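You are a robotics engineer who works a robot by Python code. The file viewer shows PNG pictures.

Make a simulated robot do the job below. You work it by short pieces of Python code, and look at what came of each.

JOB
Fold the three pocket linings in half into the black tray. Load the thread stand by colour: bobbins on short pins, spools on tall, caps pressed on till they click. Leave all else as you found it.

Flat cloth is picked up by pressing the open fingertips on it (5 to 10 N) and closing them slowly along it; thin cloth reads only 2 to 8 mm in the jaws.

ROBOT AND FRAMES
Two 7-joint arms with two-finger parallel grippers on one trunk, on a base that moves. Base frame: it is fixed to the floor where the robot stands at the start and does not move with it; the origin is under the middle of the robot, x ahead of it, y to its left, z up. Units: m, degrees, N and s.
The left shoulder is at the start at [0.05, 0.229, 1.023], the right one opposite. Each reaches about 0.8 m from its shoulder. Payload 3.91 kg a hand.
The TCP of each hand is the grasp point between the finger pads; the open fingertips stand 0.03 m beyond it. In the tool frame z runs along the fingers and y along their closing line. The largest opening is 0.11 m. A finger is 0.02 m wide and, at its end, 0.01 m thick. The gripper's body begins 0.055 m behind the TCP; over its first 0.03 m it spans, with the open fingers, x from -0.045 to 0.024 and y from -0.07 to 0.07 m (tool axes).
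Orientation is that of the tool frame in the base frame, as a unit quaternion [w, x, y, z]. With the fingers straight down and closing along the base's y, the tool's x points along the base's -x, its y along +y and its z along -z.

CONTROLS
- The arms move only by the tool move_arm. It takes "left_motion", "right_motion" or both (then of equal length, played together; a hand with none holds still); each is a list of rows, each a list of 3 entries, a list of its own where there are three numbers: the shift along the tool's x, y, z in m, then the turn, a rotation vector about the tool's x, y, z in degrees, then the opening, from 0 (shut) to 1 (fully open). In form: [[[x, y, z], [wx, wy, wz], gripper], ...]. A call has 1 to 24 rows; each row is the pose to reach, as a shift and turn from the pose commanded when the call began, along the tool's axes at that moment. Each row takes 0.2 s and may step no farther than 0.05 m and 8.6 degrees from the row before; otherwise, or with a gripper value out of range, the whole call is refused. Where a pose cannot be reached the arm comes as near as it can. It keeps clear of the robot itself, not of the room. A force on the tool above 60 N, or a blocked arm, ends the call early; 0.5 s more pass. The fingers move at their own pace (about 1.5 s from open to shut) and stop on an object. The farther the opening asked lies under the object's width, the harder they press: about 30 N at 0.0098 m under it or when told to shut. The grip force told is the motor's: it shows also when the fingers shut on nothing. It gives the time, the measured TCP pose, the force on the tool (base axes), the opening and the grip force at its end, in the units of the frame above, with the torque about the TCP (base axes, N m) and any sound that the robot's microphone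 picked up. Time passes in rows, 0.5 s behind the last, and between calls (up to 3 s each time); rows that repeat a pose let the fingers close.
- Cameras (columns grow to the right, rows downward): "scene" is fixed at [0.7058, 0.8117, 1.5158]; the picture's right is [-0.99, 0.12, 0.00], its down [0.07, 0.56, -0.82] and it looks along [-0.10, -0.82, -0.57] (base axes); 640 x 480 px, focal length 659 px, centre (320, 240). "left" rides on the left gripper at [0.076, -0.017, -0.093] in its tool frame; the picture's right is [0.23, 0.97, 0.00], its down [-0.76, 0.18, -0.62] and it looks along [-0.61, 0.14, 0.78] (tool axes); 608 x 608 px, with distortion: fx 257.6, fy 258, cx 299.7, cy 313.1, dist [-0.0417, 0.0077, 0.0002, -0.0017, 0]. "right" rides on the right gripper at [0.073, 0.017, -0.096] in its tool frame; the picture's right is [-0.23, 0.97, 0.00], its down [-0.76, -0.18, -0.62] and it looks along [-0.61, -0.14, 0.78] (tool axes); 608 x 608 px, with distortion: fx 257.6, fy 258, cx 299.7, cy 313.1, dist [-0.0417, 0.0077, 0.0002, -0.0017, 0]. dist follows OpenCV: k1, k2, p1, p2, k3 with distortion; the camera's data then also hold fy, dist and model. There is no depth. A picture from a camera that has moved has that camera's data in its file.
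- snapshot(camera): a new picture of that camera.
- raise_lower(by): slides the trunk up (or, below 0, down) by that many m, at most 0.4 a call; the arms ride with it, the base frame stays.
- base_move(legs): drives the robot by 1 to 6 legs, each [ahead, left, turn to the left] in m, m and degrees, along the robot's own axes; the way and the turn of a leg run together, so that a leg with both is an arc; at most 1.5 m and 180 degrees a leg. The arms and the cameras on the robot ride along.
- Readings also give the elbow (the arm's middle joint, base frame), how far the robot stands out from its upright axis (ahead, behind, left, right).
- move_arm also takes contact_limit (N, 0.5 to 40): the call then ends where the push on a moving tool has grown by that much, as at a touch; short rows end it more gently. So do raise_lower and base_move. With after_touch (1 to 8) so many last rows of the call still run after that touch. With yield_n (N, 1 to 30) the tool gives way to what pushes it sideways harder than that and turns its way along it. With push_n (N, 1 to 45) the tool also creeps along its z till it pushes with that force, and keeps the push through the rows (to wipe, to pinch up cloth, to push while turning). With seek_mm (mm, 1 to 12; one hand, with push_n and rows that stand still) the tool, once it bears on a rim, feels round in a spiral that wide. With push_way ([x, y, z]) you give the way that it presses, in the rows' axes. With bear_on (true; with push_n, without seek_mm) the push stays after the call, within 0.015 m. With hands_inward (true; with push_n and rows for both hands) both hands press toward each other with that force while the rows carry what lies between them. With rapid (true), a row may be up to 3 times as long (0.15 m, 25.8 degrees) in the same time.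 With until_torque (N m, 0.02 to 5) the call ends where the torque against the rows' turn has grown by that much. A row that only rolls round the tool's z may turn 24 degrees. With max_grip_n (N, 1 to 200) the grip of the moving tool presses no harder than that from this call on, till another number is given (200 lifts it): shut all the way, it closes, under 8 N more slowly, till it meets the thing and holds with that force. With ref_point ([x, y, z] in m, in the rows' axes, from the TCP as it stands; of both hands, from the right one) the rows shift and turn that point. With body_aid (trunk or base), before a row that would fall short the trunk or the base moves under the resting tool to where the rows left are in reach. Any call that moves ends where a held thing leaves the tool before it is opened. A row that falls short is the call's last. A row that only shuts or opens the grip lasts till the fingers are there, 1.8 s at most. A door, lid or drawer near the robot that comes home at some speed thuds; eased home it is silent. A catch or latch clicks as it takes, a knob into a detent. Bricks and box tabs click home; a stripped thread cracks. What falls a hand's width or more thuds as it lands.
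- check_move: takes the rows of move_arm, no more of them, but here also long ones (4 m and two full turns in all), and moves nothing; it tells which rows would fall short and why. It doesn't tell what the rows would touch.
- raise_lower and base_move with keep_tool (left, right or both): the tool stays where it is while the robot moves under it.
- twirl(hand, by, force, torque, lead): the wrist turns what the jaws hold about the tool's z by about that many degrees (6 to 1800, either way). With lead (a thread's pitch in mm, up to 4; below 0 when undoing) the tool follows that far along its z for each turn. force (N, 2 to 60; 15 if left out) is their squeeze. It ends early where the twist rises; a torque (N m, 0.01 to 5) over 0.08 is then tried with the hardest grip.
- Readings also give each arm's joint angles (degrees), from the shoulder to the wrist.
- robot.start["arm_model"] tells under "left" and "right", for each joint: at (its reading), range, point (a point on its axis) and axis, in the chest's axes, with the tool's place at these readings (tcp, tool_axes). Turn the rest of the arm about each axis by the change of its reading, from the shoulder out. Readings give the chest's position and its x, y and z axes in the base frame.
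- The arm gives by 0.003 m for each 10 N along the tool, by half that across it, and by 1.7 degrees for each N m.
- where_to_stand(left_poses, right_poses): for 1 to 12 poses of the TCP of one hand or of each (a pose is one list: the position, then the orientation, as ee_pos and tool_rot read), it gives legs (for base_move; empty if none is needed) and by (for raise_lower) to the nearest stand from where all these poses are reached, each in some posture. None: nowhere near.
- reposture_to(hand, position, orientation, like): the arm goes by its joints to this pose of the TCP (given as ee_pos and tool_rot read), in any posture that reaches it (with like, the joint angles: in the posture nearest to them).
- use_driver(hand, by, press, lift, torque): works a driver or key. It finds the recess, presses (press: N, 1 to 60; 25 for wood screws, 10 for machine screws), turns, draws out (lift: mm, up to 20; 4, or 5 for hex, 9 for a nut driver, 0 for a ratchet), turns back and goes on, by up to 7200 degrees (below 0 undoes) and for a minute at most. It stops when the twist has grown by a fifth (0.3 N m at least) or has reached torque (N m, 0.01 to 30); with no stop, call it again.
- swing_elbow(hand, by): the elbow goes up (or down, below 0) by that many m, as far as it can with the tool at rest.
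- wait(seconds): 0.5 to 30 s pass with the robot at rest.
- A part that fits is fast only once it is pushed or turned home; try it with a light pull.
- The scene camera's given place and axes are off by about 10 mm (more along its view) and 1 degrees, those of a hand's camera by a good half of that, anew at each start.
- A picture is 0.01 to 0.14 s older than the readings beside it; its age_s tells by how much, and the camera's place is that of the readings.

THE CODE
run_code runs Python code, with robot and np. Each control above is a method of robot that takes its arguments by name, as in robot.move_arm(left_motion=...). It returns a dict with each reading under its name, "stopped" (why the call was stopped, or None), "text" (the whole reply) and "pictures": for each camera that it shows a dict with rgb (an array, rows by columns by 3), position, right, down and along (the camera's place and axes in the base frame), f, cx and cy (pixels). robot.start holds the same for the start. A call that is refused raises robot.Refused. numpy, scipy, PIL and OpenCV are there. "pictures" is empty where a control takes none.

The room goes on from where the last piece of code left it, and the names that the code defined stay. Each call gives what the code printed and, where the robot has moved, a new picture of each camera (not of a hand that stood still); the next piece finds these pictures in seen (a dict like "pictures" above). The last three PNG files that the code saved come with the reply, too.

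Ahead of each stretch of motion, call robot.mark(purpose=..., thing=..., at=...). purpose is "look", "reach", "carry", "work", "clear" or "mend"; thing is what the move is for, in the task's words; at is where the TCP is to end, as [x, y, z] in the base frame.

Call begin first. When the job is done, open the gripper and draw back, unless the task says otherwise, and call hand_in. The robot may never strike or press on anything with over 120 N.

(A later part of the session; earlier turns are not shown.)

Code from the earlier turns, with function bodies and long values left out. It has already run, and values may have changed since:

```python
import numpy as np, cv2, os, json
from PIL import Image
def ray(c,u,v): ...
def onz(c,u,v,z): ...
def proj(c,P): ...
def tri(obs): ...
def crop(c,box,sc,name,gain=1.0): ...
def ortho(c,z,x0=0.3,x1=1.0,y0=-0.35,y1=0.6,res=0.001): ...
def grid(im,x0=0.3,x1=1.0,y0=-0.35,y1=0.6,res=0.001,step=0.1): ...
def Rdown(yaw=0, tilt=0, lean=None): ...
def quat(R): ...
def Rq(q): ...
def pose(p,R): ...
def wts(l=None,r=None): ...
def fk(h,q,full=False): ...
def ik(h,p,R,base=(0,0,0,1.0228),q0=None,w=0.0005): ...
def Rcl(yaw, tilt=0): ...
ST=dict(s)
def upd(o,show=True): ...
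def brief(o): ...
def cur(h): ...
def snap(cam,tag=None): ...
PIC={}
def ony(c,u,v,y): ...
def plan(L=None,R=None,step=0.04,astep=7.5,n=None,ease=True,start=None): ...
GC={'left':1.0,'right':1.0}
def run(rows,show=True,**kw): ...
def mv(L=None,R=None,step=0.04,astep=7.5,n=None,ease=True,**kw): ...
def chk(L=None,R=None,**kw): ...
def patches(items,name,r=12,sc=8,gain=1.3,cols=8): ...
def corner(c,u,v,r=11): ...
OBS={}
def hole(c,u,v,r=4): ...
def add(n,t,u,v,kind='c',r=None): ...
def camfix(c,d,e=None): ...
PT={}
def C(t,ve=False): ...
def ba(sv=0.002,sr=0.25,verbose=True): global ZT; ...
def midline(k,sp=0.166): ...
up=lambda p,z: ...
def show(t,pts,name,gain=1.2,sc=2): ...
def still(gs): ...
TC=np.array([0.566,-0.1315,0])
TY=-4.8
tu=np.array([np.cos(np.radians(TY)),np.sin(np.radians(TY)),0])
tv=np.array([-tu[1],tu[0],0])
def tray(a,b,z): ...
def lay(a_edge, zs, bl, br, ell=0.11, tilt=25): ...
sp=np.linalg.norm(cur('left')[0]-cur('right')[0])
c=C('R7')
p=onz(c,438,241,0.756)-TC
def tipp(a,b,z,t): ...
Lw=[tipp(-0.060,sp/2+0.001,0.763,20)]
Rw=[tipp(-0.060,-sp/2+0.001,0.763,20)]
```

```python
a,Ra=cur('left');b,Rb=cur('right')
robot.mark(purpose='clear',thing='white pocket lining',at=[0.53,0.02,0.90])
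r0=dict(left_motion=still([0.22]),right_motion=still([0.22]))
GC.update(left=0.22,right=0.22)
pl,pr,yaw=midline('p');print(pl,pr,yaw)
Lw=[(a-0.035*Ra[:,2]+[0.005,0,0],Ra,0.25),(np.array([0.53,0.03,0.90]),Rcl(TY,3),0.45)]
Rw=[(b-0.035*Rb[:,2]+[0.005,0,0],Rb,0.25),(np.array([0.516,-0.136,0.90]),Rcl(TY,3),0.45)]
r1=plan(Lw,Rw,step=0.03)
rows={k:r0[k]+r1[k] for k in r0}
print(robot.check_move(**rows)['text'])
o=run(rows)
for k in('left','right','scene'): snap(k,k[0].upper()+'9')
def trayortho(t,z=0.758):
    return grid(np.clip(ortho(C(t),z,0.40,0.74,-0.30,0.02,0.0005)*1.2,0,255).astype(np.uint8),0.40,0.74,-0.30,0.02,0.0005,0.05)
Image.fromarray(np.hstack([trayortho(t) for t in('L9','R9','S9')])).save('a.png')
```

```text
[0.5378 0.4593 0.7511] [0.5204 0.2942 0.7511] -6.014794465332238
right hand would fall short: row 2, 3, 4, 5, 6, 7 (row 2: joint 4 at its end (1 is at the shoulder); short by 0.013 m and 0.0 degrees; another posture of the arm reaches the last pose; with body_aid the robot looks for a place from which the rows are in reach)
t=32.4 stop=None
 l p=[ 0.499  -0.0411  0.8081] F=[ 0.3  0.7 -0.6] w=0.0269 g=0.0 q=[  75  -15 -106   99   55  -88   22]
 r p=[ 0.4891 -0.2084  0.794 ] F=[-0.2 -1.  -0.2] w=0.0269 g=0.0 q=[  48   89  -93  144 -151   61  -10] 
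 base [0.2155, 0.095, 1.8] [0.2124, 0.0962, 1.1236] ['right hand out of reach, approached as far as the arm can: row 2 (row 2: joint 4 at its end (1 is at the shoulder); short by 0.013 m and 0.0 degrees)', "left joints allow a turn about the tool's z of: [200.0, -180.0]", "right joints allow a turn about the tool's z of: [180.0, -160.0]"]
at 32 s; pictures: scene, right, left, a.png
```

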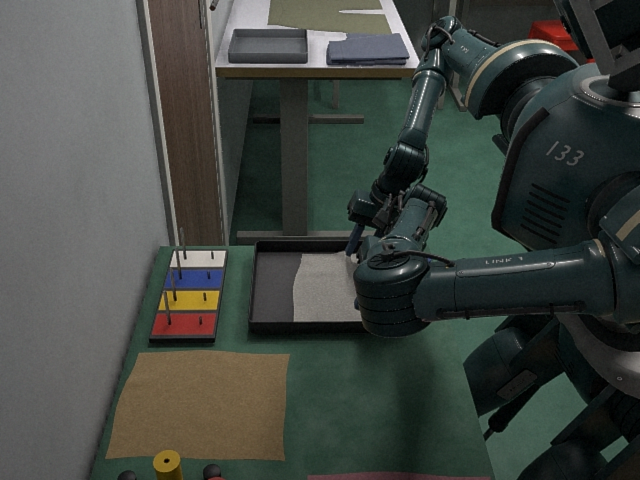

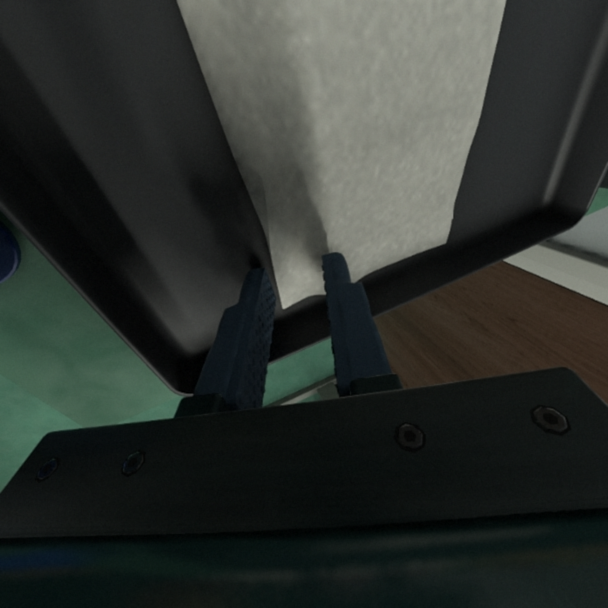

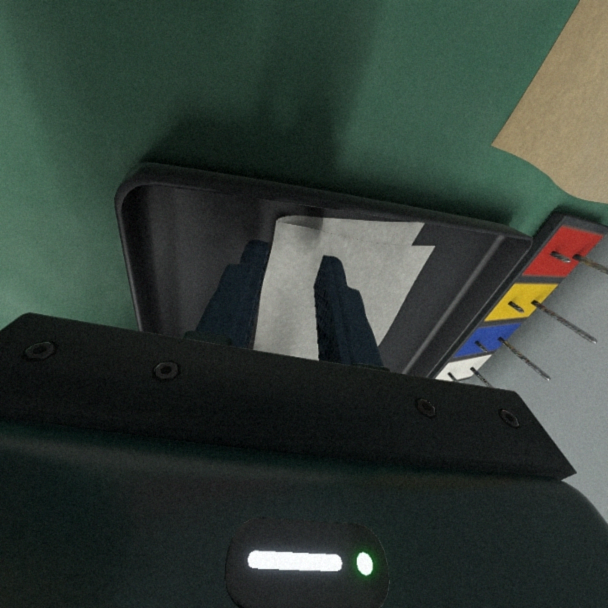

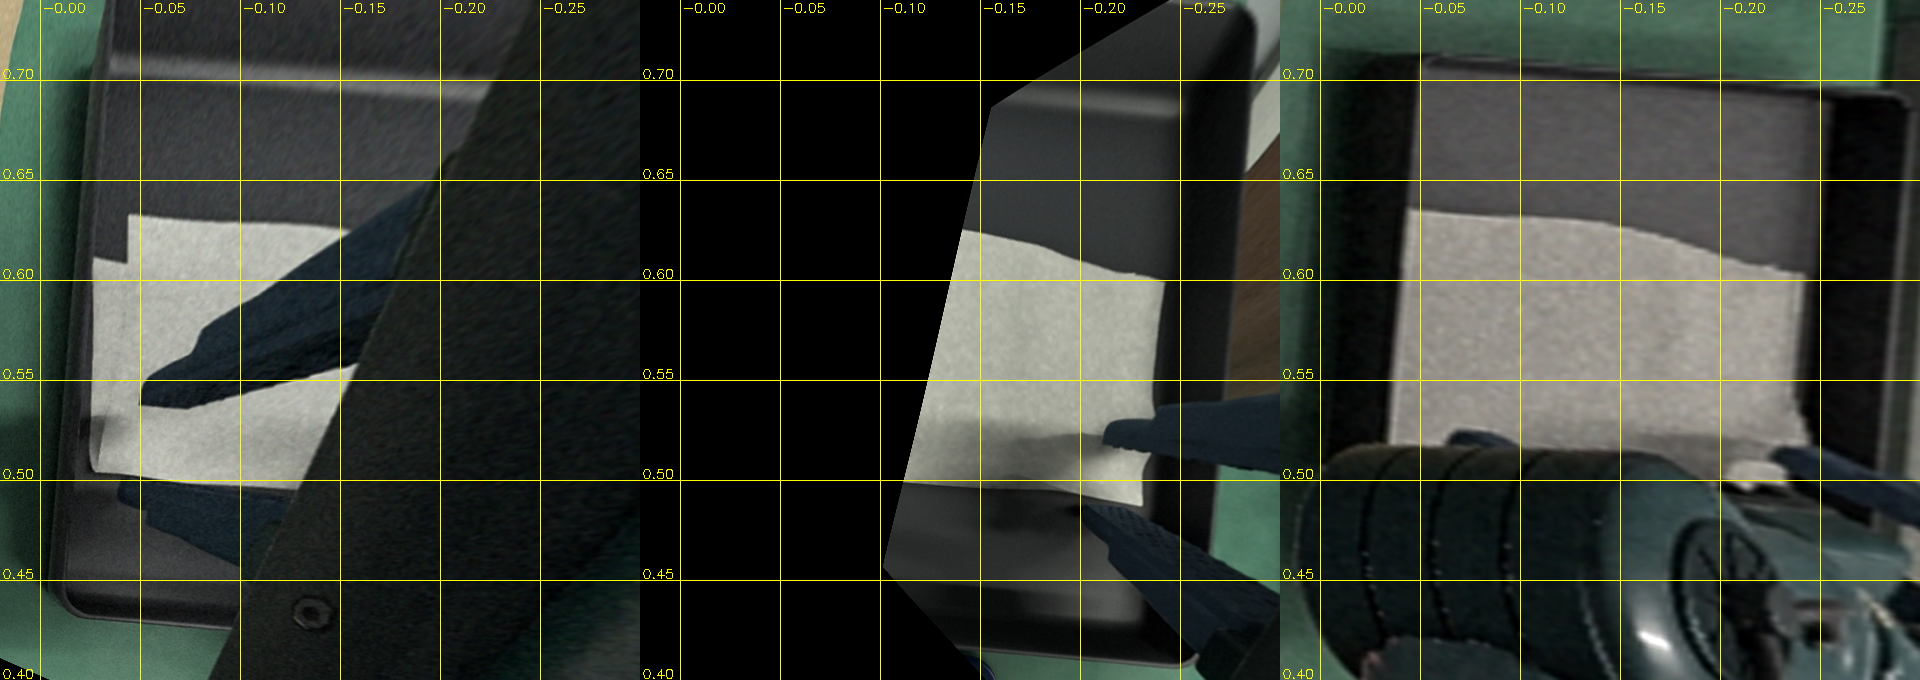

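```python
def tipq(a,b,z,t,g): 
    p,Rm,_=tipp(a,b,z,t);return(p,Rm,g)
Lw=[tipq(-0.056,sp/2,0.80,4,0.25),(np.array([0.54,0.03,0.90]),Rcl(TY,0),0.45)]
Rw=[tipq(-0.056,-sp/2,0.795,4,0.25),(np.array([0.526,-0.136,0.90]),Rcl(TY,0),0.45)]
def go(L=None,R=None,pre=None,post=None,step=0.04,astep=7.5,n=None,ease=True,**kw):
    rows=plan(L,R,step,astep,n,ease)
    if pre: rows={k:still(pre)+v for k,v in rows.items()}
    if post: rows={k:v+[[v[-1][0],v[-1][1],float(g)] for g in post] for k,v in rows.items()}
    t=robot.check_move(**rows)['text']
    if 'every row is in reach' not in t:
        print('NOT RUN:',t);raise RuntimeError('short')
    return run(rows,**kw)
robot.mark(purpose='clear',thing='white pocket lining',at=[0.54,0.03,0.90])
o=go(Lw,Rw,step=0.03,astep=6)
for k in('left','right','scene'): snap(k,k[0].upper()+'10')
Image.fromarray(np.hstack([trayortho(t) for t in('L10','R10','S10')])).save('a.png')
```

```text
t=34.7 stop=None
 l p=[0.5399 0.0304 0.8989] F=[ 0.2  0.5 -0.4] w=0.0499 g=0.1 q=[ 81   2 -88 103  82 -93   3]
 r p=[ 0.5269 -0.1362  0.9001] F=[-0.3 -0.8  0.1] w=0.0503 g=0.1 q=[ 72  70 -78 138 -98  91 -16] 
 base [0.2155, 0.095, 1.8] [0.2124, 0.096, 1.1232] ["left joints allow a turn about the tool's z of: [170.0, -170.0]", "right joints allow a turn about the tool's z of: [190.0, -150.0]"]
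at 35 s; pictures: scene, right, left, a.png
```

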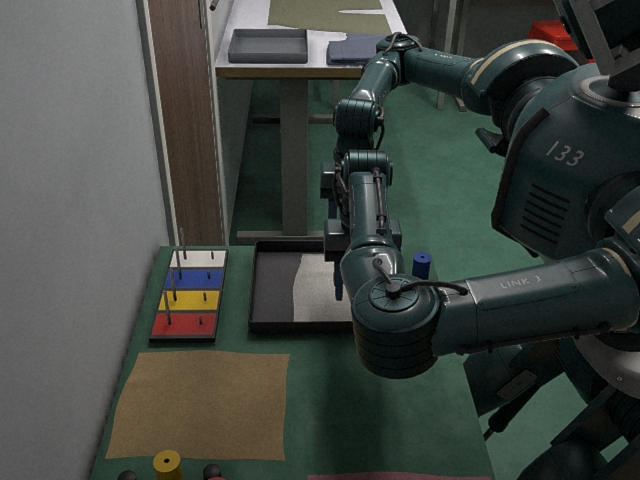

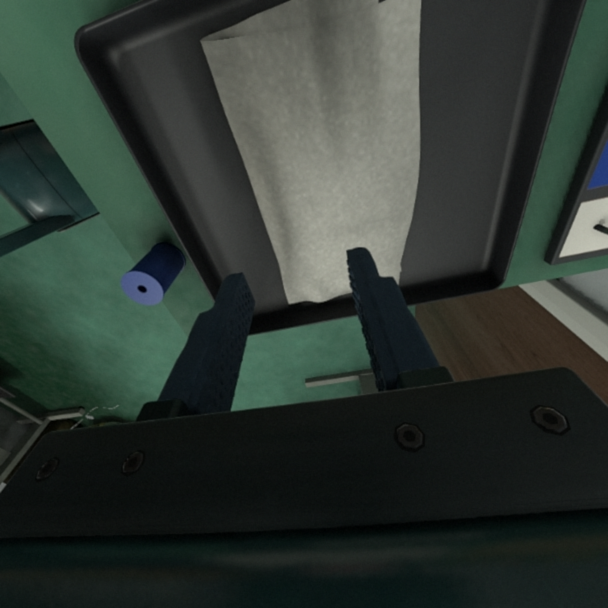

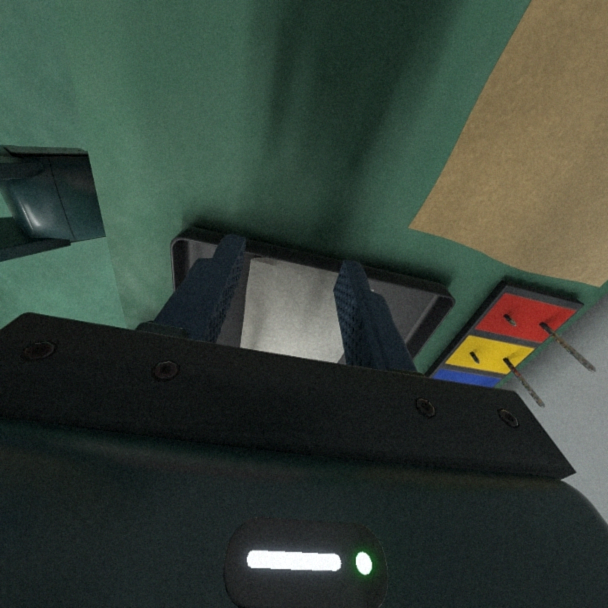

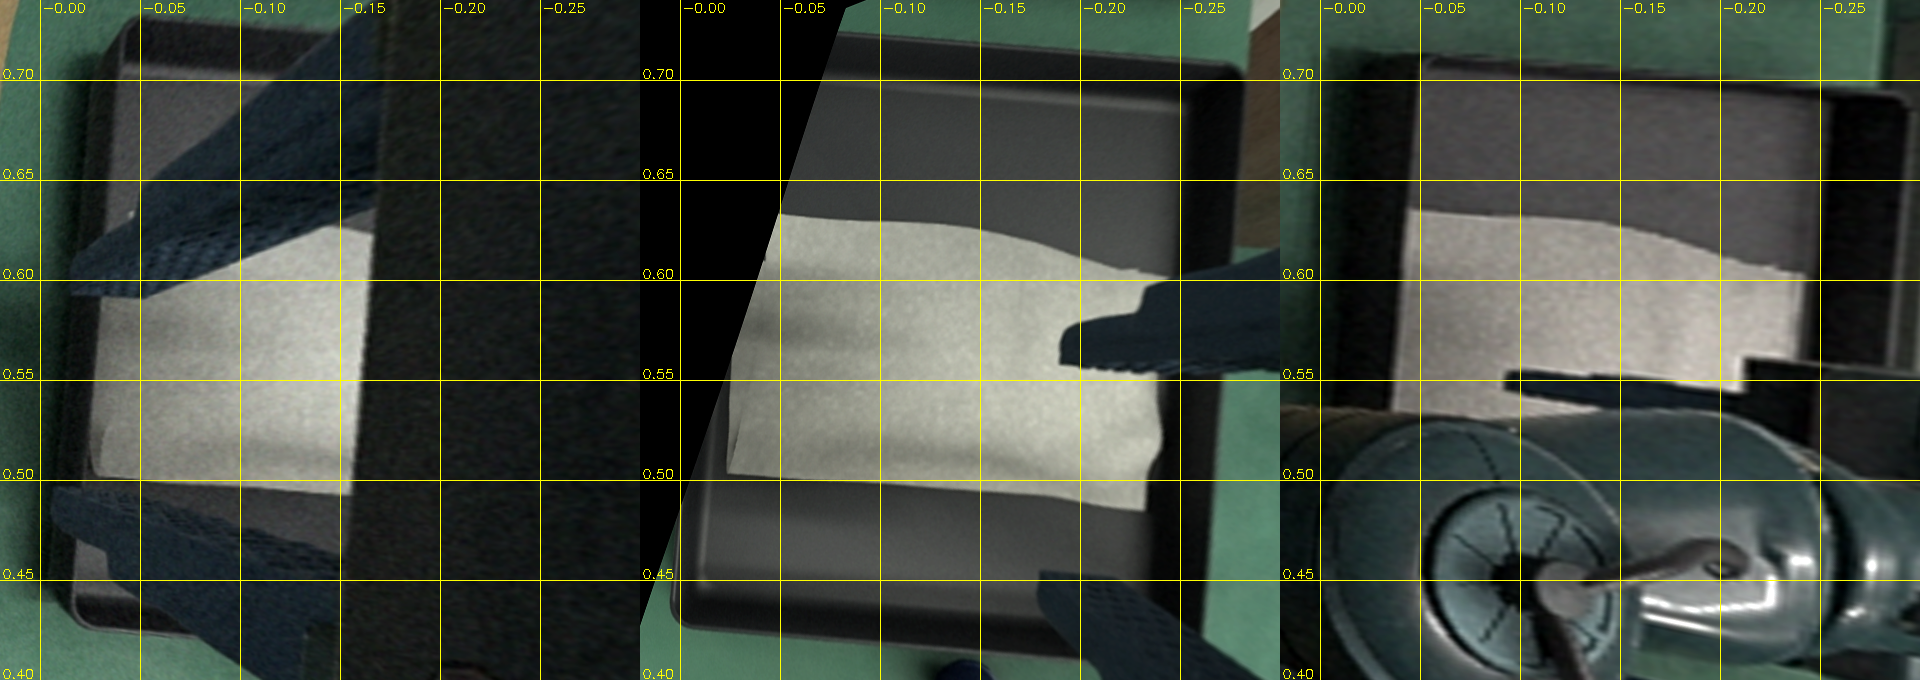

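```python
pl,pr,yaw=midline('p');fw=np.array([np.cos(np.radians(yaw)),np.sin(np.radians(yaw)),0])
pl=pl+0.005*fw+[0,-0.001,0];pr=pr+0.005*fw+[0,-0.001,0]
robot.mark(purpose='reach',thing='pink pocket lining',at=[float(pl[0]),float(pl[1]),0.783])
Lw=[(up(pl,0.86)+[0,-0.08,0],Rcl(yaw),0.45),(up(pl,0.805),Rcl(yaw),0.45)]
Rw=[(up(pr,0.86)+[0,-0.08,0],Rcl(yaw),0.45),(up(pr,0.805),Rcl(yaw),0.45)]
o=go(Lw,Rw)
for k in('left','right','scene'): snap(k,k[0].upper()+'11')
show('L11',PT,'a.png');show('R11',PT,'b.png')
```

```text
t=37.8 stop=None
 l p=[0.5427 0.4583 0.8066] F=[ 0.3  0.3 -0.1] w=0.0499 g=0.0 q=[ 69  79 -93 120  74 -72 -55]
 r p=[0.5253 0.2929 0.8052] F=[-0.6 -0.7  0.1] w=0.0503 g=0.1 q=[  67  -18  -92   74 -112   88   11] 
 base [0.2155, 0.095, 1.8] [0.2124, 0.096, 1.1237] ["left joints allow a turn about the tool's z of: [110.0, -220.0]", "right joints allow a turn about the tool's z of: [160.0, -180.0]"]
at 38 s; pictures: scene, right, left, a.png, b.png
```

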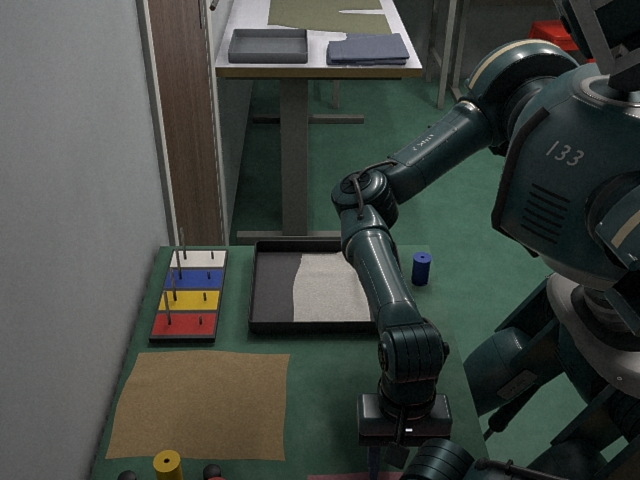

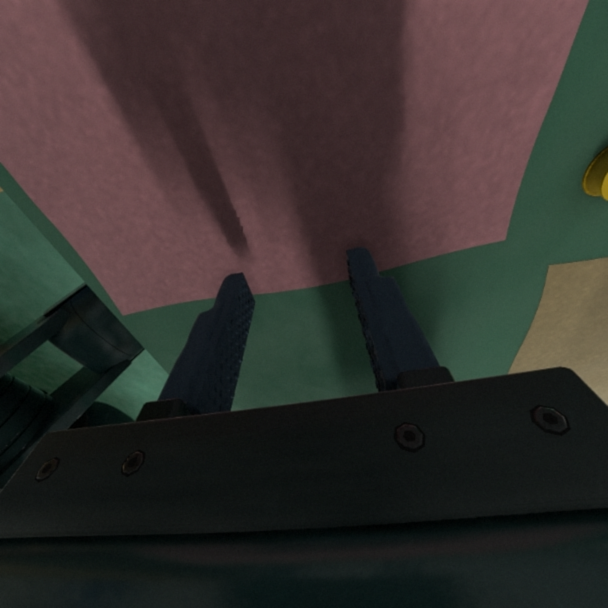

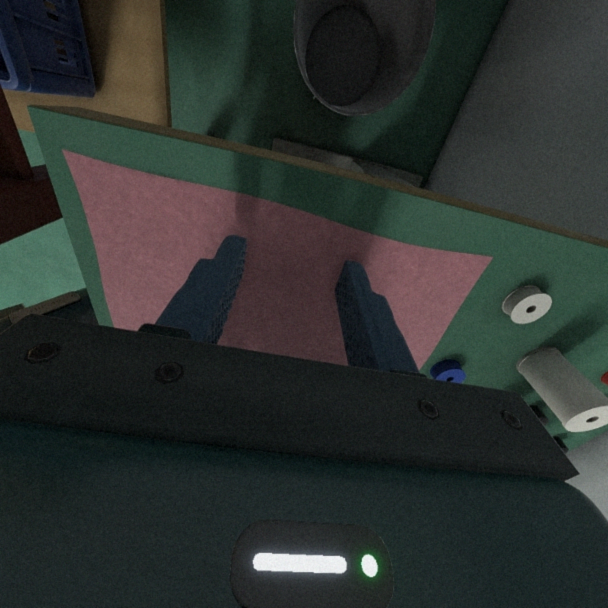

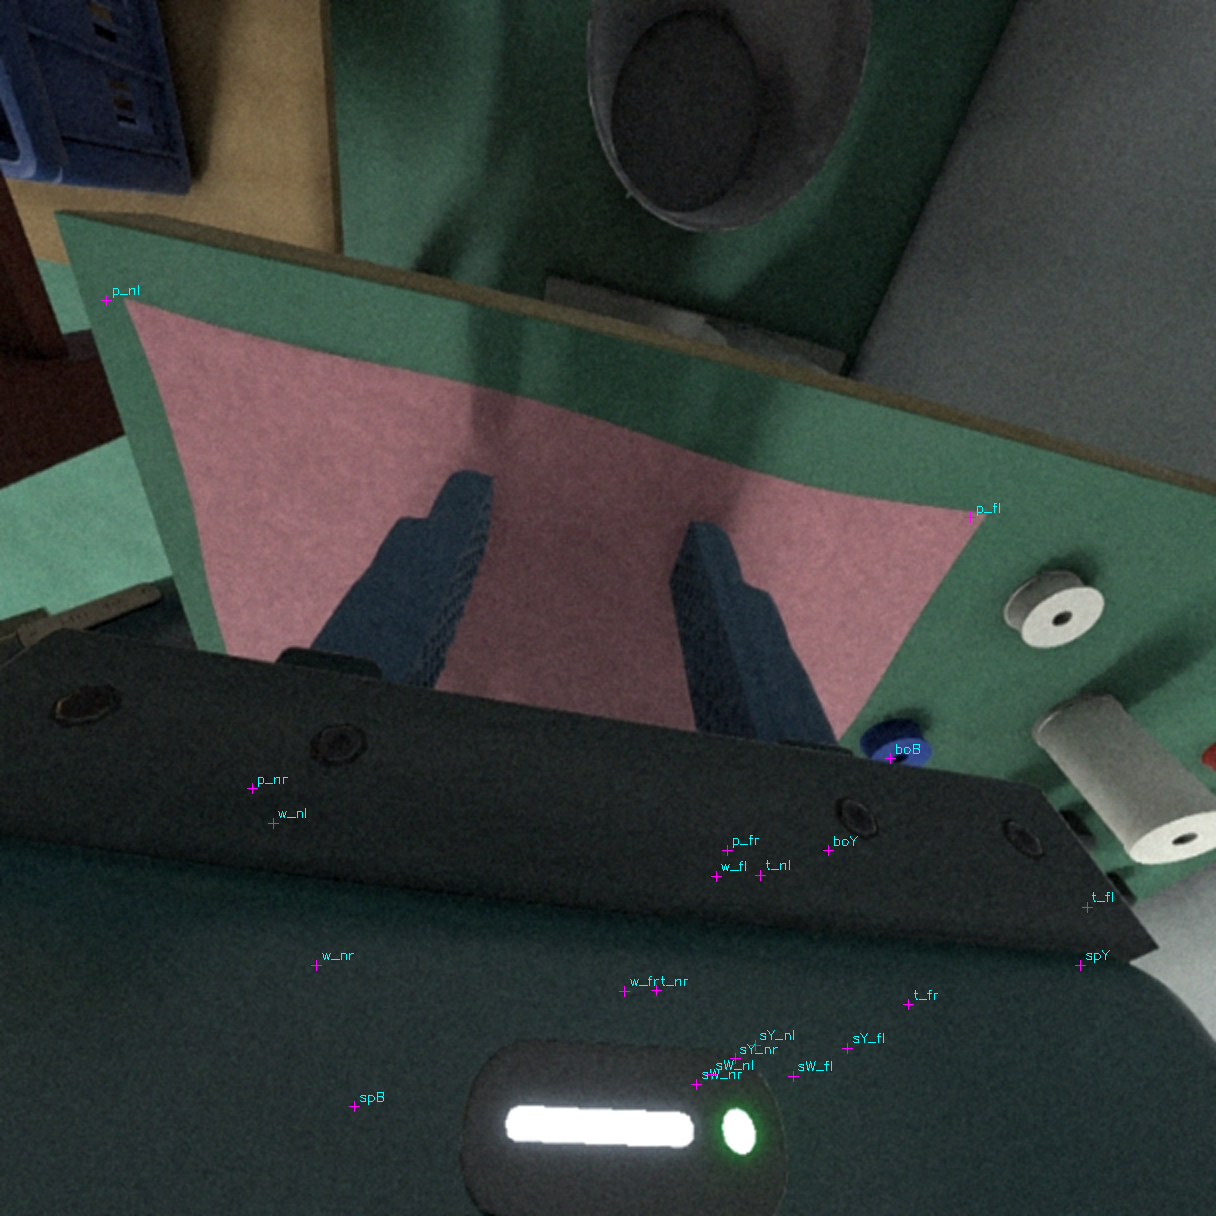

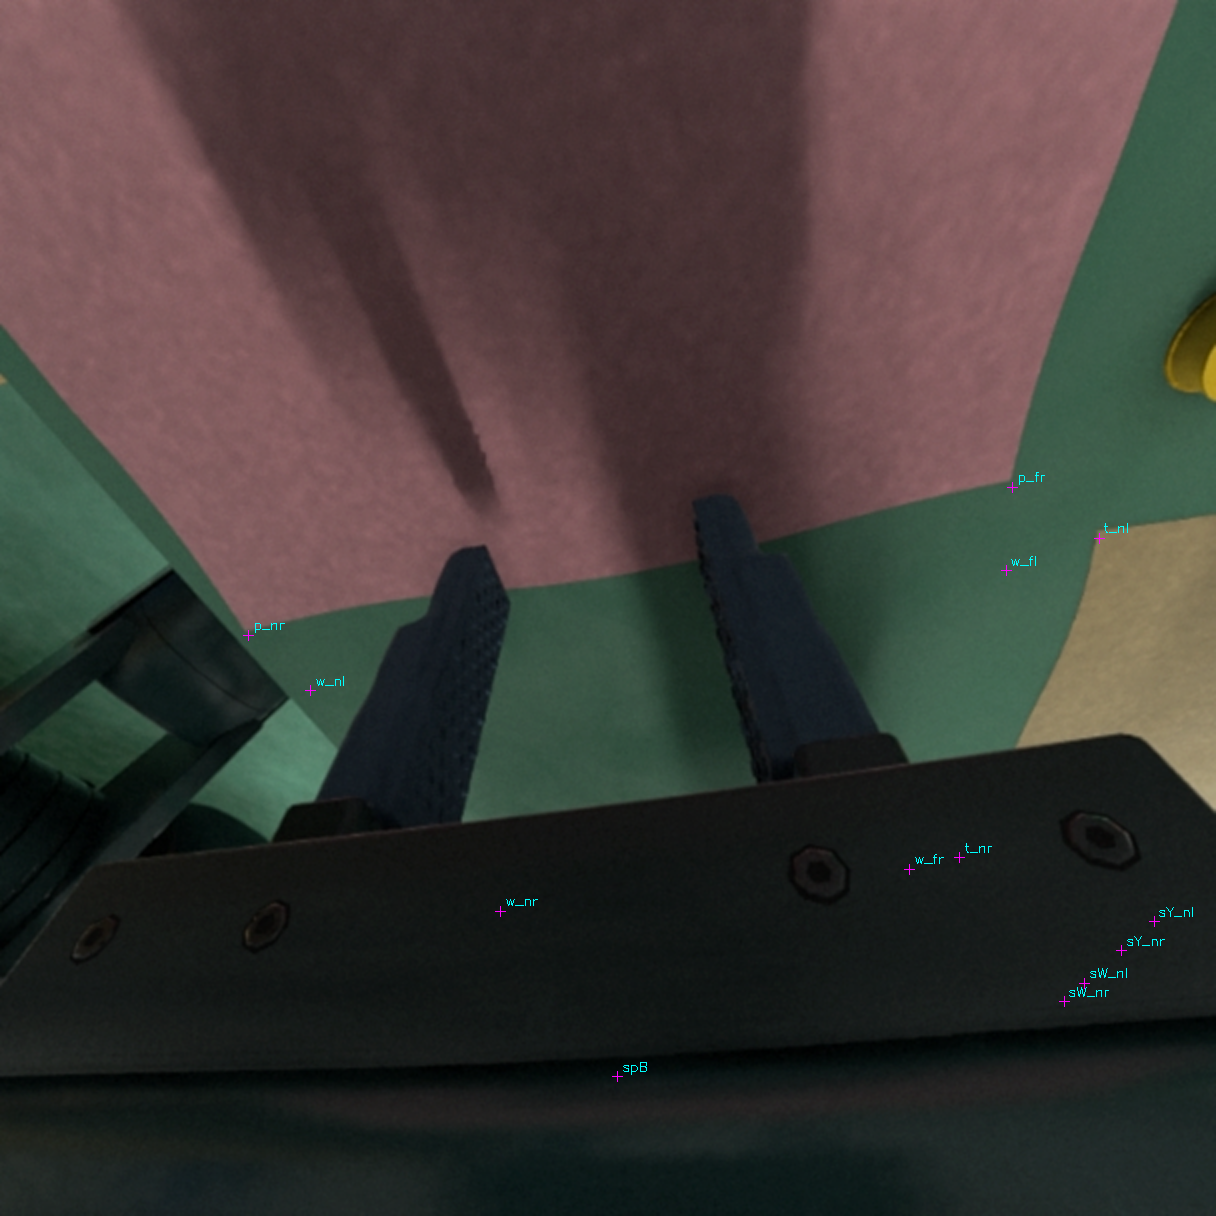

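```python
items=[]
for n,u,v in[('p_nl',62,149),('p_fl',493,258)]: add(n,'L11',u,v,r=9)
for n,u,v in[('p_nr',122,315),('p_fr',506,239),('t_nl',549,264)]: add(n,'R11',u,v,r=9)
add('boW','L11',530.5,309.5,'h',7);add('spW','L11',592,419,'h',7);add('spW','L2',376,314,'h',4)
def pinch_targets(tl,tr,cl,cr,yaw,off=0.005,sp=0.166):
    out=[];ins=[]
    for t,(A,B) in((tl,cl),(tr,cr)):
        c=C(t);A=onz(c,*A,0.752);B=onz(c,*B,0.752);m=(A+B)/2;d=c['R'].T@(m-c['tcp']);print(t,A,B,np.linalg.norm(A-B),'mid in tool',d)
        out.append((c,d))
    dx=(out[0][1][0]+out[1][1][0])/2-0.003   # side edges bow to the right by about 3 mm
    return [c['tcp']+c['R']@np.array([dx,d[1]+off,0]) for c,d in out]
pl,pr=pinch_targets('L11','R11',(OBS['p_nl']['L11'],OBS['p_fl']['L11']),(OBS['p_nr']['R11'],OBS['p_fr']['R11']),yaw)
print(pl,pr)
o=go([(up(pl,0.788),Rcl(yaw),0.45)],[(up(pr,0.788),Rcl(yaw),0.45)],step=0.012)
robot.mark(purpose='work',thing='pink pocket lining',at=[float(pl[0]),float(pl[1]),0.783])
o=run(dict(left_motion=still([0.45]*4),right_motion=still([0.45]*4)),push_n=7)
if min(ST['left_wrist_force'][2],ST['right_wrist_force'][2])>4.5:
    gs=[0.41,0.37,0.33,0.29,0.25,0.21,0.17,0.13,0,0]
    o=run(dict(left_motion=still(gs),right_motion=still(gs)),push_n=7)
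for k in('left','right','scene'): snap(k,k[0].upper()+'12')
```

```text
L11 [0.4227 0.4951 0.752 ] [0.6661 0.4678 0.752 ] 0.24492760073763373 mid in tool [ 0.0232 -0.0007  0.0546]
R11 [0.3966 0.2898 0.752 ] [0.6396 0.2632 0.752 ] 0.24436360563283308 mid in tool [-0.0172 -0.0052  0.0532]
[0.547  0.4578 0.8066] [0.5251 0.2929 0.8052]
t=38.9 stop=None
 l p=[0.547  0.4577 0.7879] F=[ 0.1  0.2 -0.2] w=0.0499 g=0.1 q=[ 67  77 -94 117  73 -70 -55]
 r p=[0.5254 0.2927 0.7874] F=[-0.4 -0.6  0.1] w=0.0503 g=0.1 q=[  66  -18  -94   73 -113   87   10] 
 base [0.2155, 0.095, 1.8] [0.2124, 0.096, 1.1237] ["left joints allow a turn about the tool's z of: [110.0, -220.0]", "right joints allow a turn about the tool's z of: [160.0, -180.0]"]
t=40.8 stop=None
 l p=[0.5469 0.4576 0.7827] F=[-0.3  1.5  6.5] w=0.0495 g=0.1 q=[ 67  77 -94 117  72 -69 -54]
 r p=[0.5251 0.2928 0.7815] F=[-1.5 -2.4  8.4] w=0.0491 g=0.0 q=[  65  -18  -95   72 -113   86   10] 
 base [0.2155, 0.095, 1.8] [0.2118, 0.0955, 1.1237] ["left joints allow a turn about the tool's z of: [110.0, -220.0]", "right joints allow a turn about the tool's z of: [170.0, -180.0]"]
t=46.2 stop=None
 l p=[0.5498 0.4567 0.7828] F=[ 3.4 -0.8  8.7] w=0.0020 g=25.2 q=[ 66  76 -94 116  72 -69 -55]
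 r p=[0.5266 0.2926 0.7819] F=[ 2.5 -0.9  6. ] w=0.0020 g=29.7 q=[  65  -18  -95   72 -114   86   10] 
 base [0.2155, 0.095, 1.8] [0.2123, 0.0954, 1.1237] ["left joints allow a turn about the tool's z of: [110.0, -220.0]", "right joints allow a turn about the tool's z of: [170.0, -180.0]"]
at 46 s; pictures: scene, right, left
```

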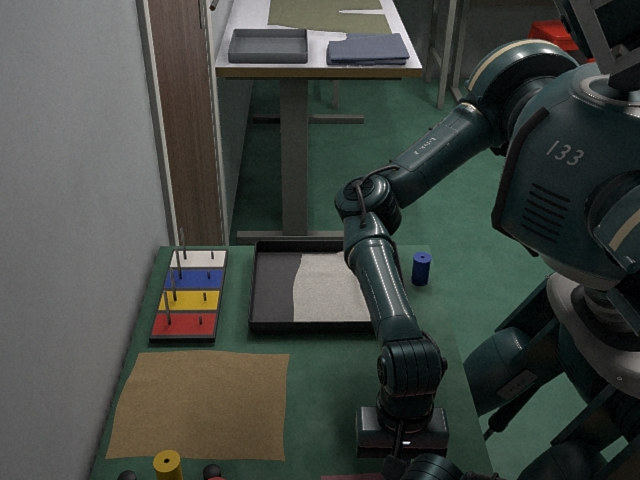

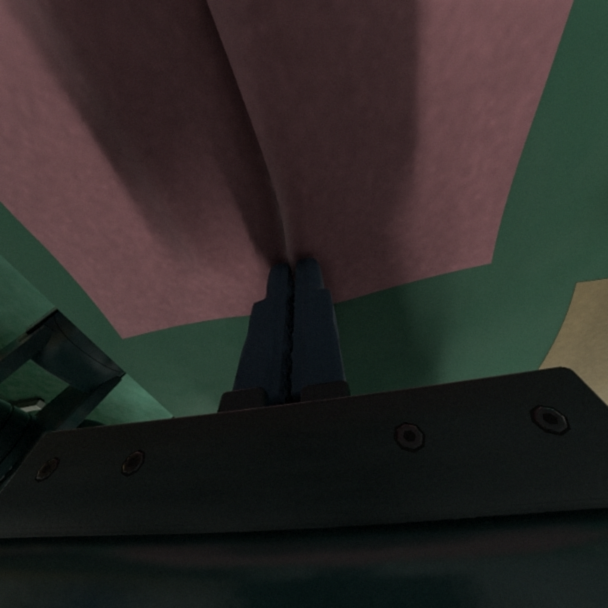

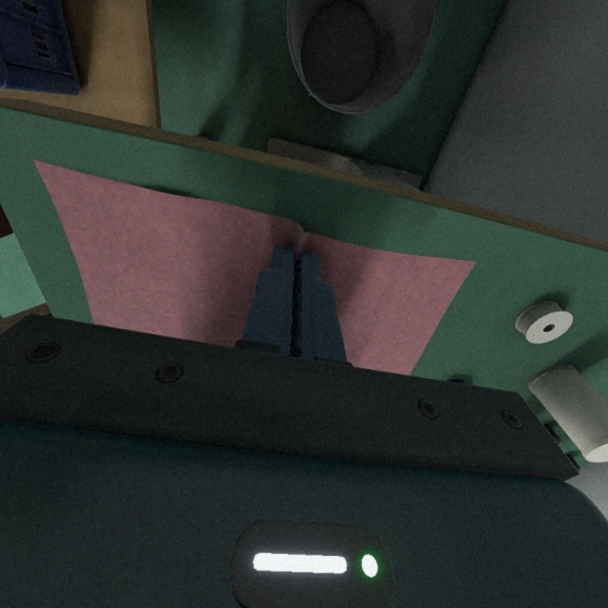

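```python
for t,a,b in(('L12',(34,159),(476,262)),('R12',(123,339),(492,264))):
    c=C(t);A=onz(c,*corner(c,*a,9),0.752);B=onz(c,*corner(c,*b,9),0.752);print(t,c['R'].T@(A-c['tcp']),c['R'].T@(B-c['tcp']))
crop(PIC['L12'],(20,130,500,370),3,'a.png',1.8)
```

```text
L12 [ 0.0236 -0.1176  0.0301] [0.0239 0.0928 0.0313]
R12 [-0.0171 -0.113   0.0294] [-0.0155  0.0965  0.0303]
at 46 s; pictures: a.png
```

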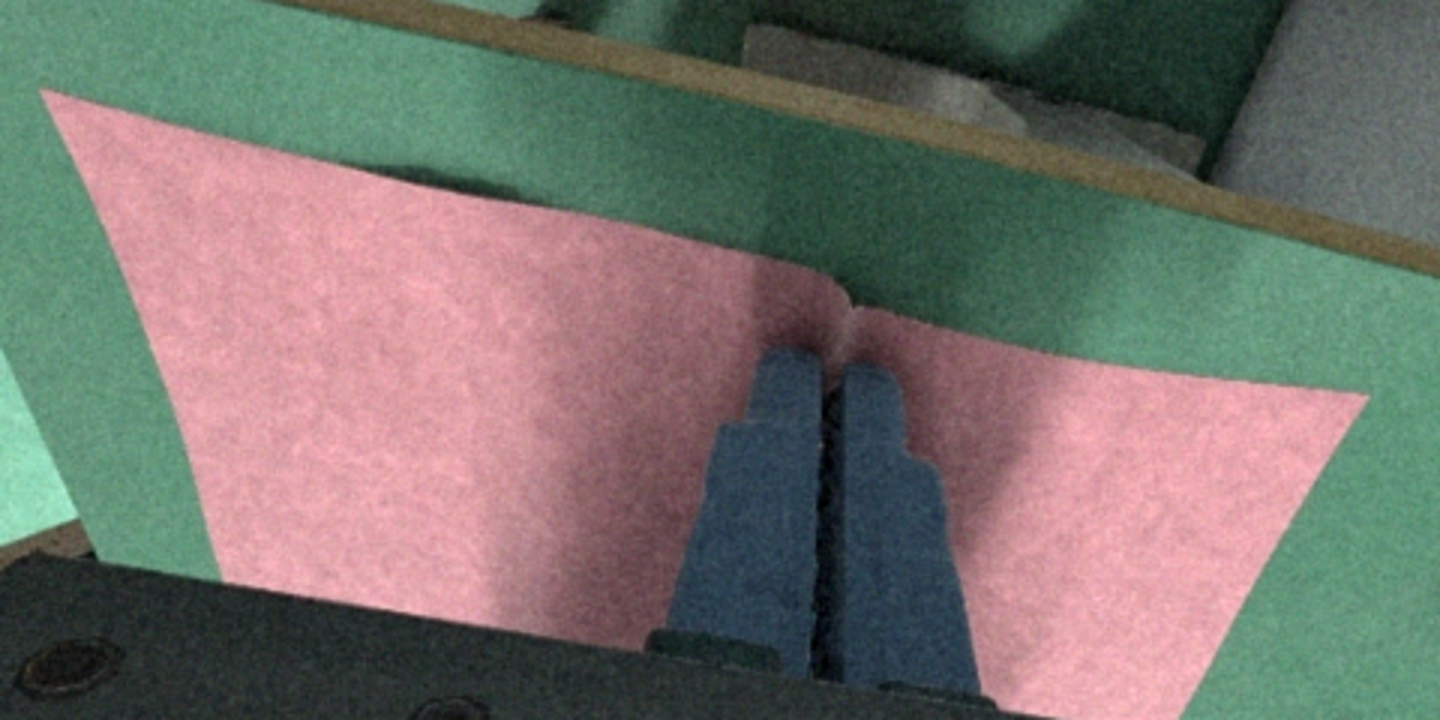

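```python
a,_=cur('left');b,_=cur('right');sp=0.1655
def lay(a_edge,zs,bl,br,ell,tilt=22):
    pts=[(a_edge+0.025,0.802+ell-zs,0),(a_edge+0.012,ell+0.008,0),(a_edge-0.012,ell-0.012,3),(a_edge-0.045,ell-0.042,9),(a_edge-0.085,0.036,17),(a_edge-ell+0.002,0.009,tilt)]
    return [tipp(a,bl,zs+h,t) for a,h,t in pts],[tipp(a,br,zs+h,t) for a,h,t in pts]
Ll,Rl=lay(0.078,0.759,sp/2+0.001,-sp/2+0.001,0.114)
a=np.array([0.547,0.4577,0]);b=np.array([0.5254,0.2927,0]);m=(a+b)/2;d=(a-b)/2
Rm=Rcl(yaw)
Lw=[(up(a,0.90),Rm,0),(up(a,0.945)+[0.005,-0.06,0],Rm,0)];Rw=[(up(b,0.90),Rm,0),(up(b,0.945)+[0.005,-0.06,0],Rm,0)]
chk(Lw+Ll,Rw+Rl,step=0.049,ease=False)
robot.mark(purpose='carry',thing='pink pocket lining',at=[float(x) for x in Ll[-1][0]])
o=go(Lw+Ll[:1],Rw+Rl[:1],step=0.032)
for k in('left','right','scene'): snap(k,k[0].upper()+'13')
```

```text
24 rows: every row is in reach
t=51.0 stop=None
 l p=[ 0.6735 -0.0583  0.9395] F=[-0.1 -3.2 -0.4] w=0.0020 g=24.7 q=[ 88 -20 -85  50  85 -93 -27]
 r p=[ 0.6613 -0.2212  0.9446] F=[ 0.1  2.8 -0.1] w=0.0020 g=29.7 q=[ 80  66 -76 106 -93  96 -44] 
 base [0.2155, 0.095, 1.8] [0.2125, 0.096, 1.1242] ["left joints allow a turn about the tool's z of: [140.0, -200.0]", "right joints allow a turn about the tool's z of: [210.0, -120.0]"]
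at 52 s; pictures: scene, right, left
```

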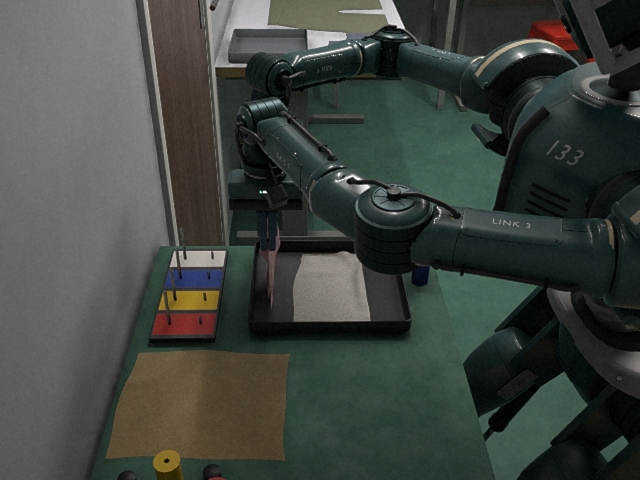

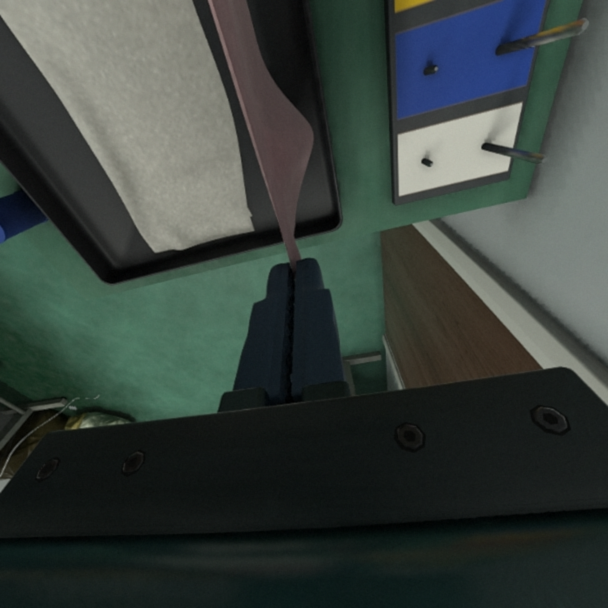

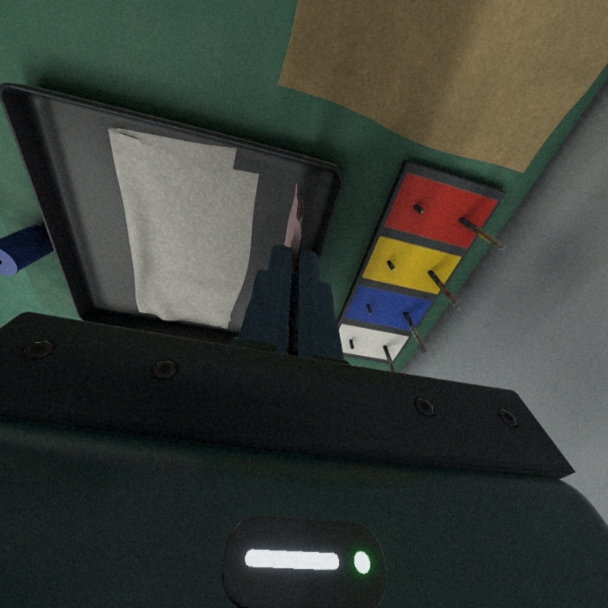

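```python
sp=0.161
Ll,Rl=lay(0.078,0.759,sp/2+0.001,-sp/2+0.001,0.114)
o=go(Ll[1:],Rl[1:],step=0.016,astep=4)
for k in('left','right','scene'): snap(k,k[0].upper()+'14')
crop(PIC['L14'],(260,190,460,380),5,'a.png',1.6)
crop(PIC['S14'],(240,230,380,340),7,'c.png',1.4)
```

```text
t=55.4 stop=None
 l p=[ 0.5292 -0.0438  0.796 ] F=[-0.3 -1.1 -0.1] w=0.0020 g=25.4 q=[  76  -15 -109   94   54  -83   19]
 r p=[ 0.5137 -0.2064  0.7965] F=[-0.2  0.6 -0.4] w=0.0020 g=30.2 q=[  51   87  -93  141 -149   61  -11] 
 base [0.2155, 0.095, 1.8] [0.2127, 0.0961, 1.1249] ["left joints allow a turn about the tool's z of: [200.0, -190.0]", "right joints allow a turn about the tool's z of: [180.0, -160.0]"]
at 55 s; pictures: scene, right, left, a.png, c.png
```

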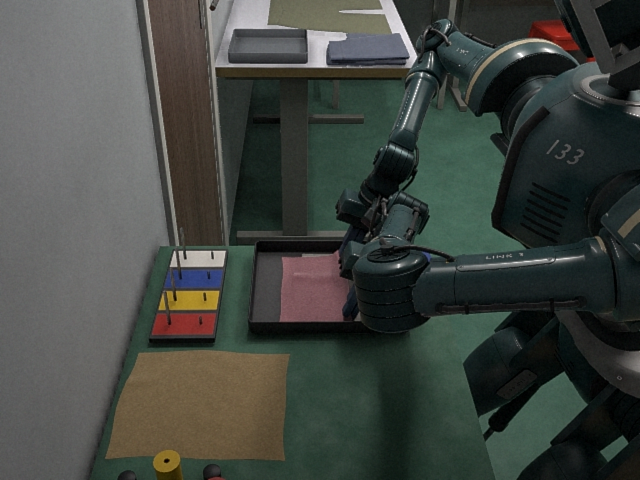

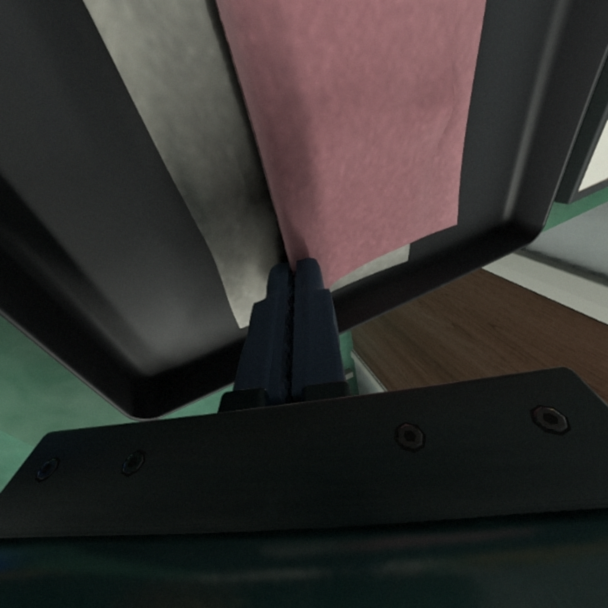

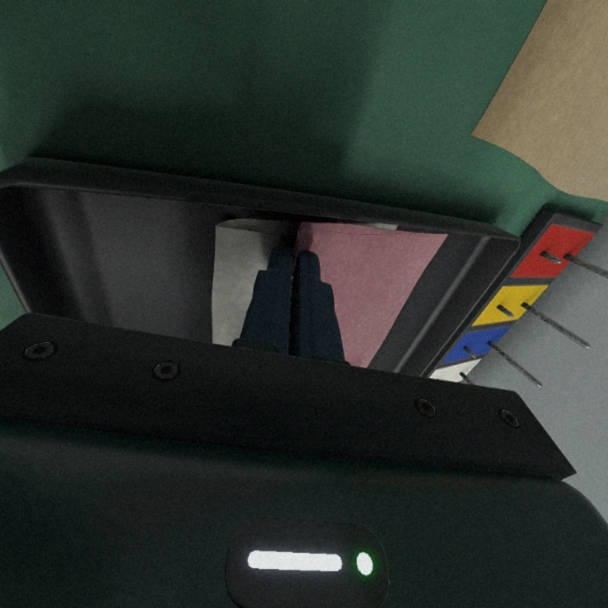

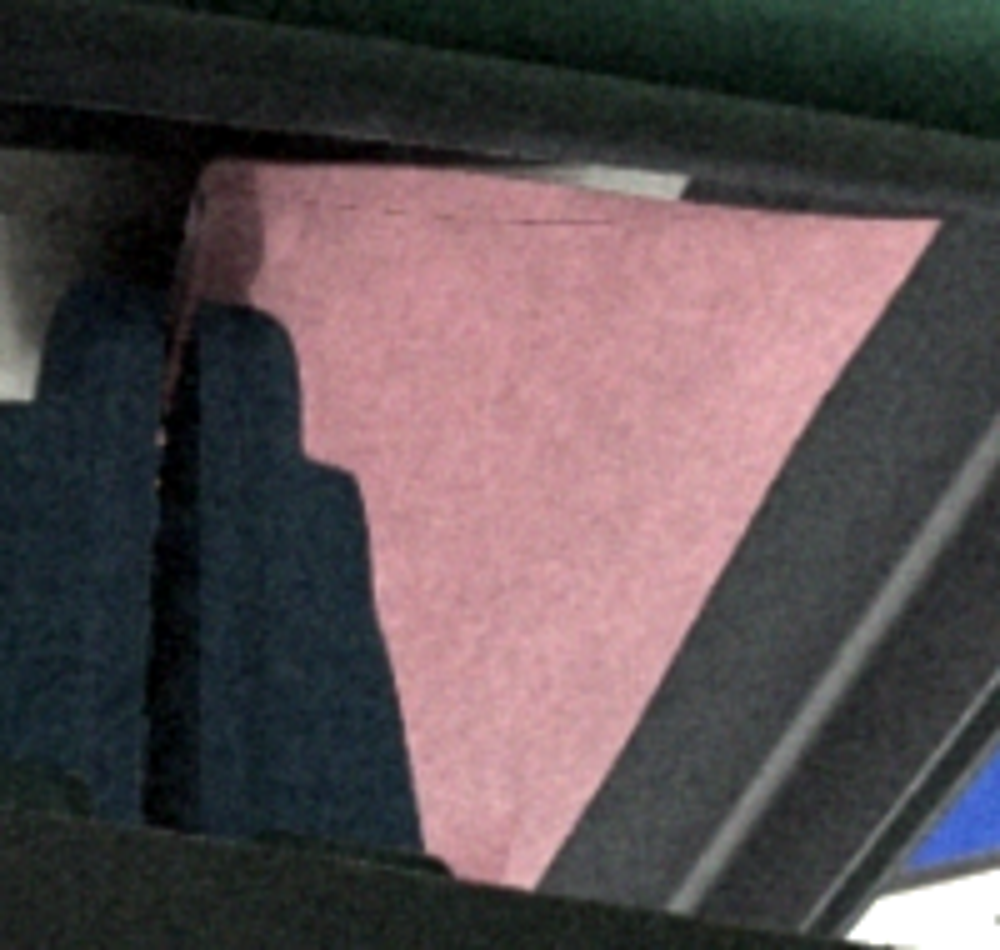

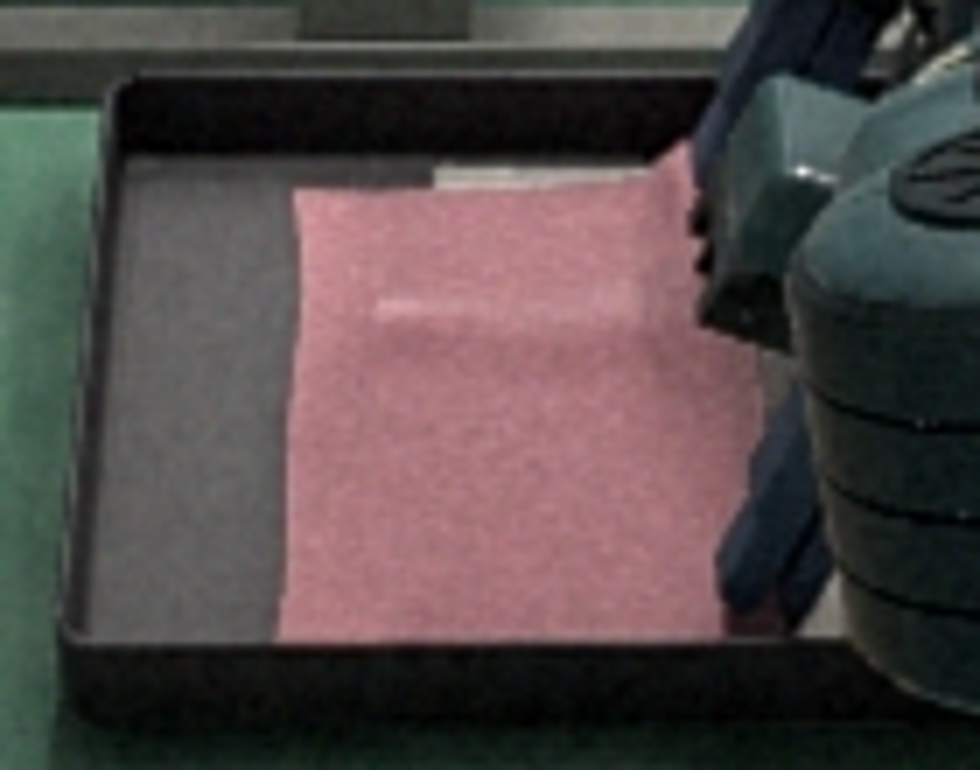

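```python
pl,pr,yaw=midline('t');fw=np.array([np.cos(np.radians(yaw)),np.sin(np.radians(yaw)),0])
pl=pl+0.005*fw+[0,-0.001,0];pr=pr+0.005*fw+[0,-0.001,0];print(pl,pr,yaw)
GC.update(left=0.22,right=0.22)
robot.mark(purpose='clear',thing='pink pocket lining',at=[0.56,-0.03,0.87])
Lw=[tipq(-0.040,sp/2+0.001,0.80,10,0.25),(np.array([0.575,-0.01,0.875]),Rcl(TY),0.4)]
Rw=[tipq(-0.040,-sp/2+0.001,0.80,10,0.25),(np.array([0.56,-0.175,0.875]),Rcl(TY),0.4)]
o=go(Lw,Rw,pre=[0.22],step=0.035,astep=6)
for k in('left','right','scene'): snap(k,k[0].upper()+'15')
robot.mark(purpose='reach',thing='tan pocket lining',at=[float(pl[0]),float(pl[1]),0.783])
Lw=[(up(pl,0.865)+[-0.07,-0.02,0],Rcl(yaw),0.45),(up(pl,0.805),Rcl(yaw),0.45)]
Rw=[(up(pr,0.865)+[-0.07,-0.02,0],Rcl(yaw),0.45),(up(pr,0.805),Rcl(yaw),0.45)]
o=go(Lw,Rw)
for k in('left','right','scene'): snap(k,k[0].upper()+'16')
Image.fromarray(np.hstack([trayortho(t,0.762) for t in('L15','R15','S15')])).save('a.png')
```

```text
[0.7953 0.1972 0.7511] [0.7774 0.0322 0.7511] -6.187886160829039
t=57.7 stop=None
 l p=[ 0.5746 -0.0099  0.8752] F=[-0.2  0.1  0. ] w=0.0441 g=0.1 q=[ 80  -5 -91  88  80 -89  -4]
 r p=[ 0.5588 -0.1747  0.8751] F=[-0.3 -0.5 -0.1] w=0.0441 g=0.1 q=[  70   73  -81  129 -101   86  -27] 
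 base [0.2155, 0.095, 1.7] [0.2126, 0.0961, 1.1249] ["left joints allow a turn about the tool's z of: [160.0, -180.0]", "right joints allow a turn about the tool's z of: [200.0, -140.0]"]
t=60.2 stop=None
 l p=[0.7947 0.1986 0.8056] F=[ 0.2  0.4 -0.2] w=0.0499 g=0.1 q=[ 76   9 -90  50  81 -80 -57]
 r p=[0.7782 0.0315 0.8057] F=[-0.6 -0.3  0.2] w=0.0499 g=0.1 q=[  73   14  -85   60 -105   83  -36] 
 base [0.2155, 0.095, 1.8] [0.2126, 0.0961, 1.1245] ["left joints allow a turn about the tool's z of: [110.0, -230.0]", "right joints allow a turn about the tool's z of: [210.0, -130.0]"]
at 60 s; pictures: scene, right, left, a.png
```

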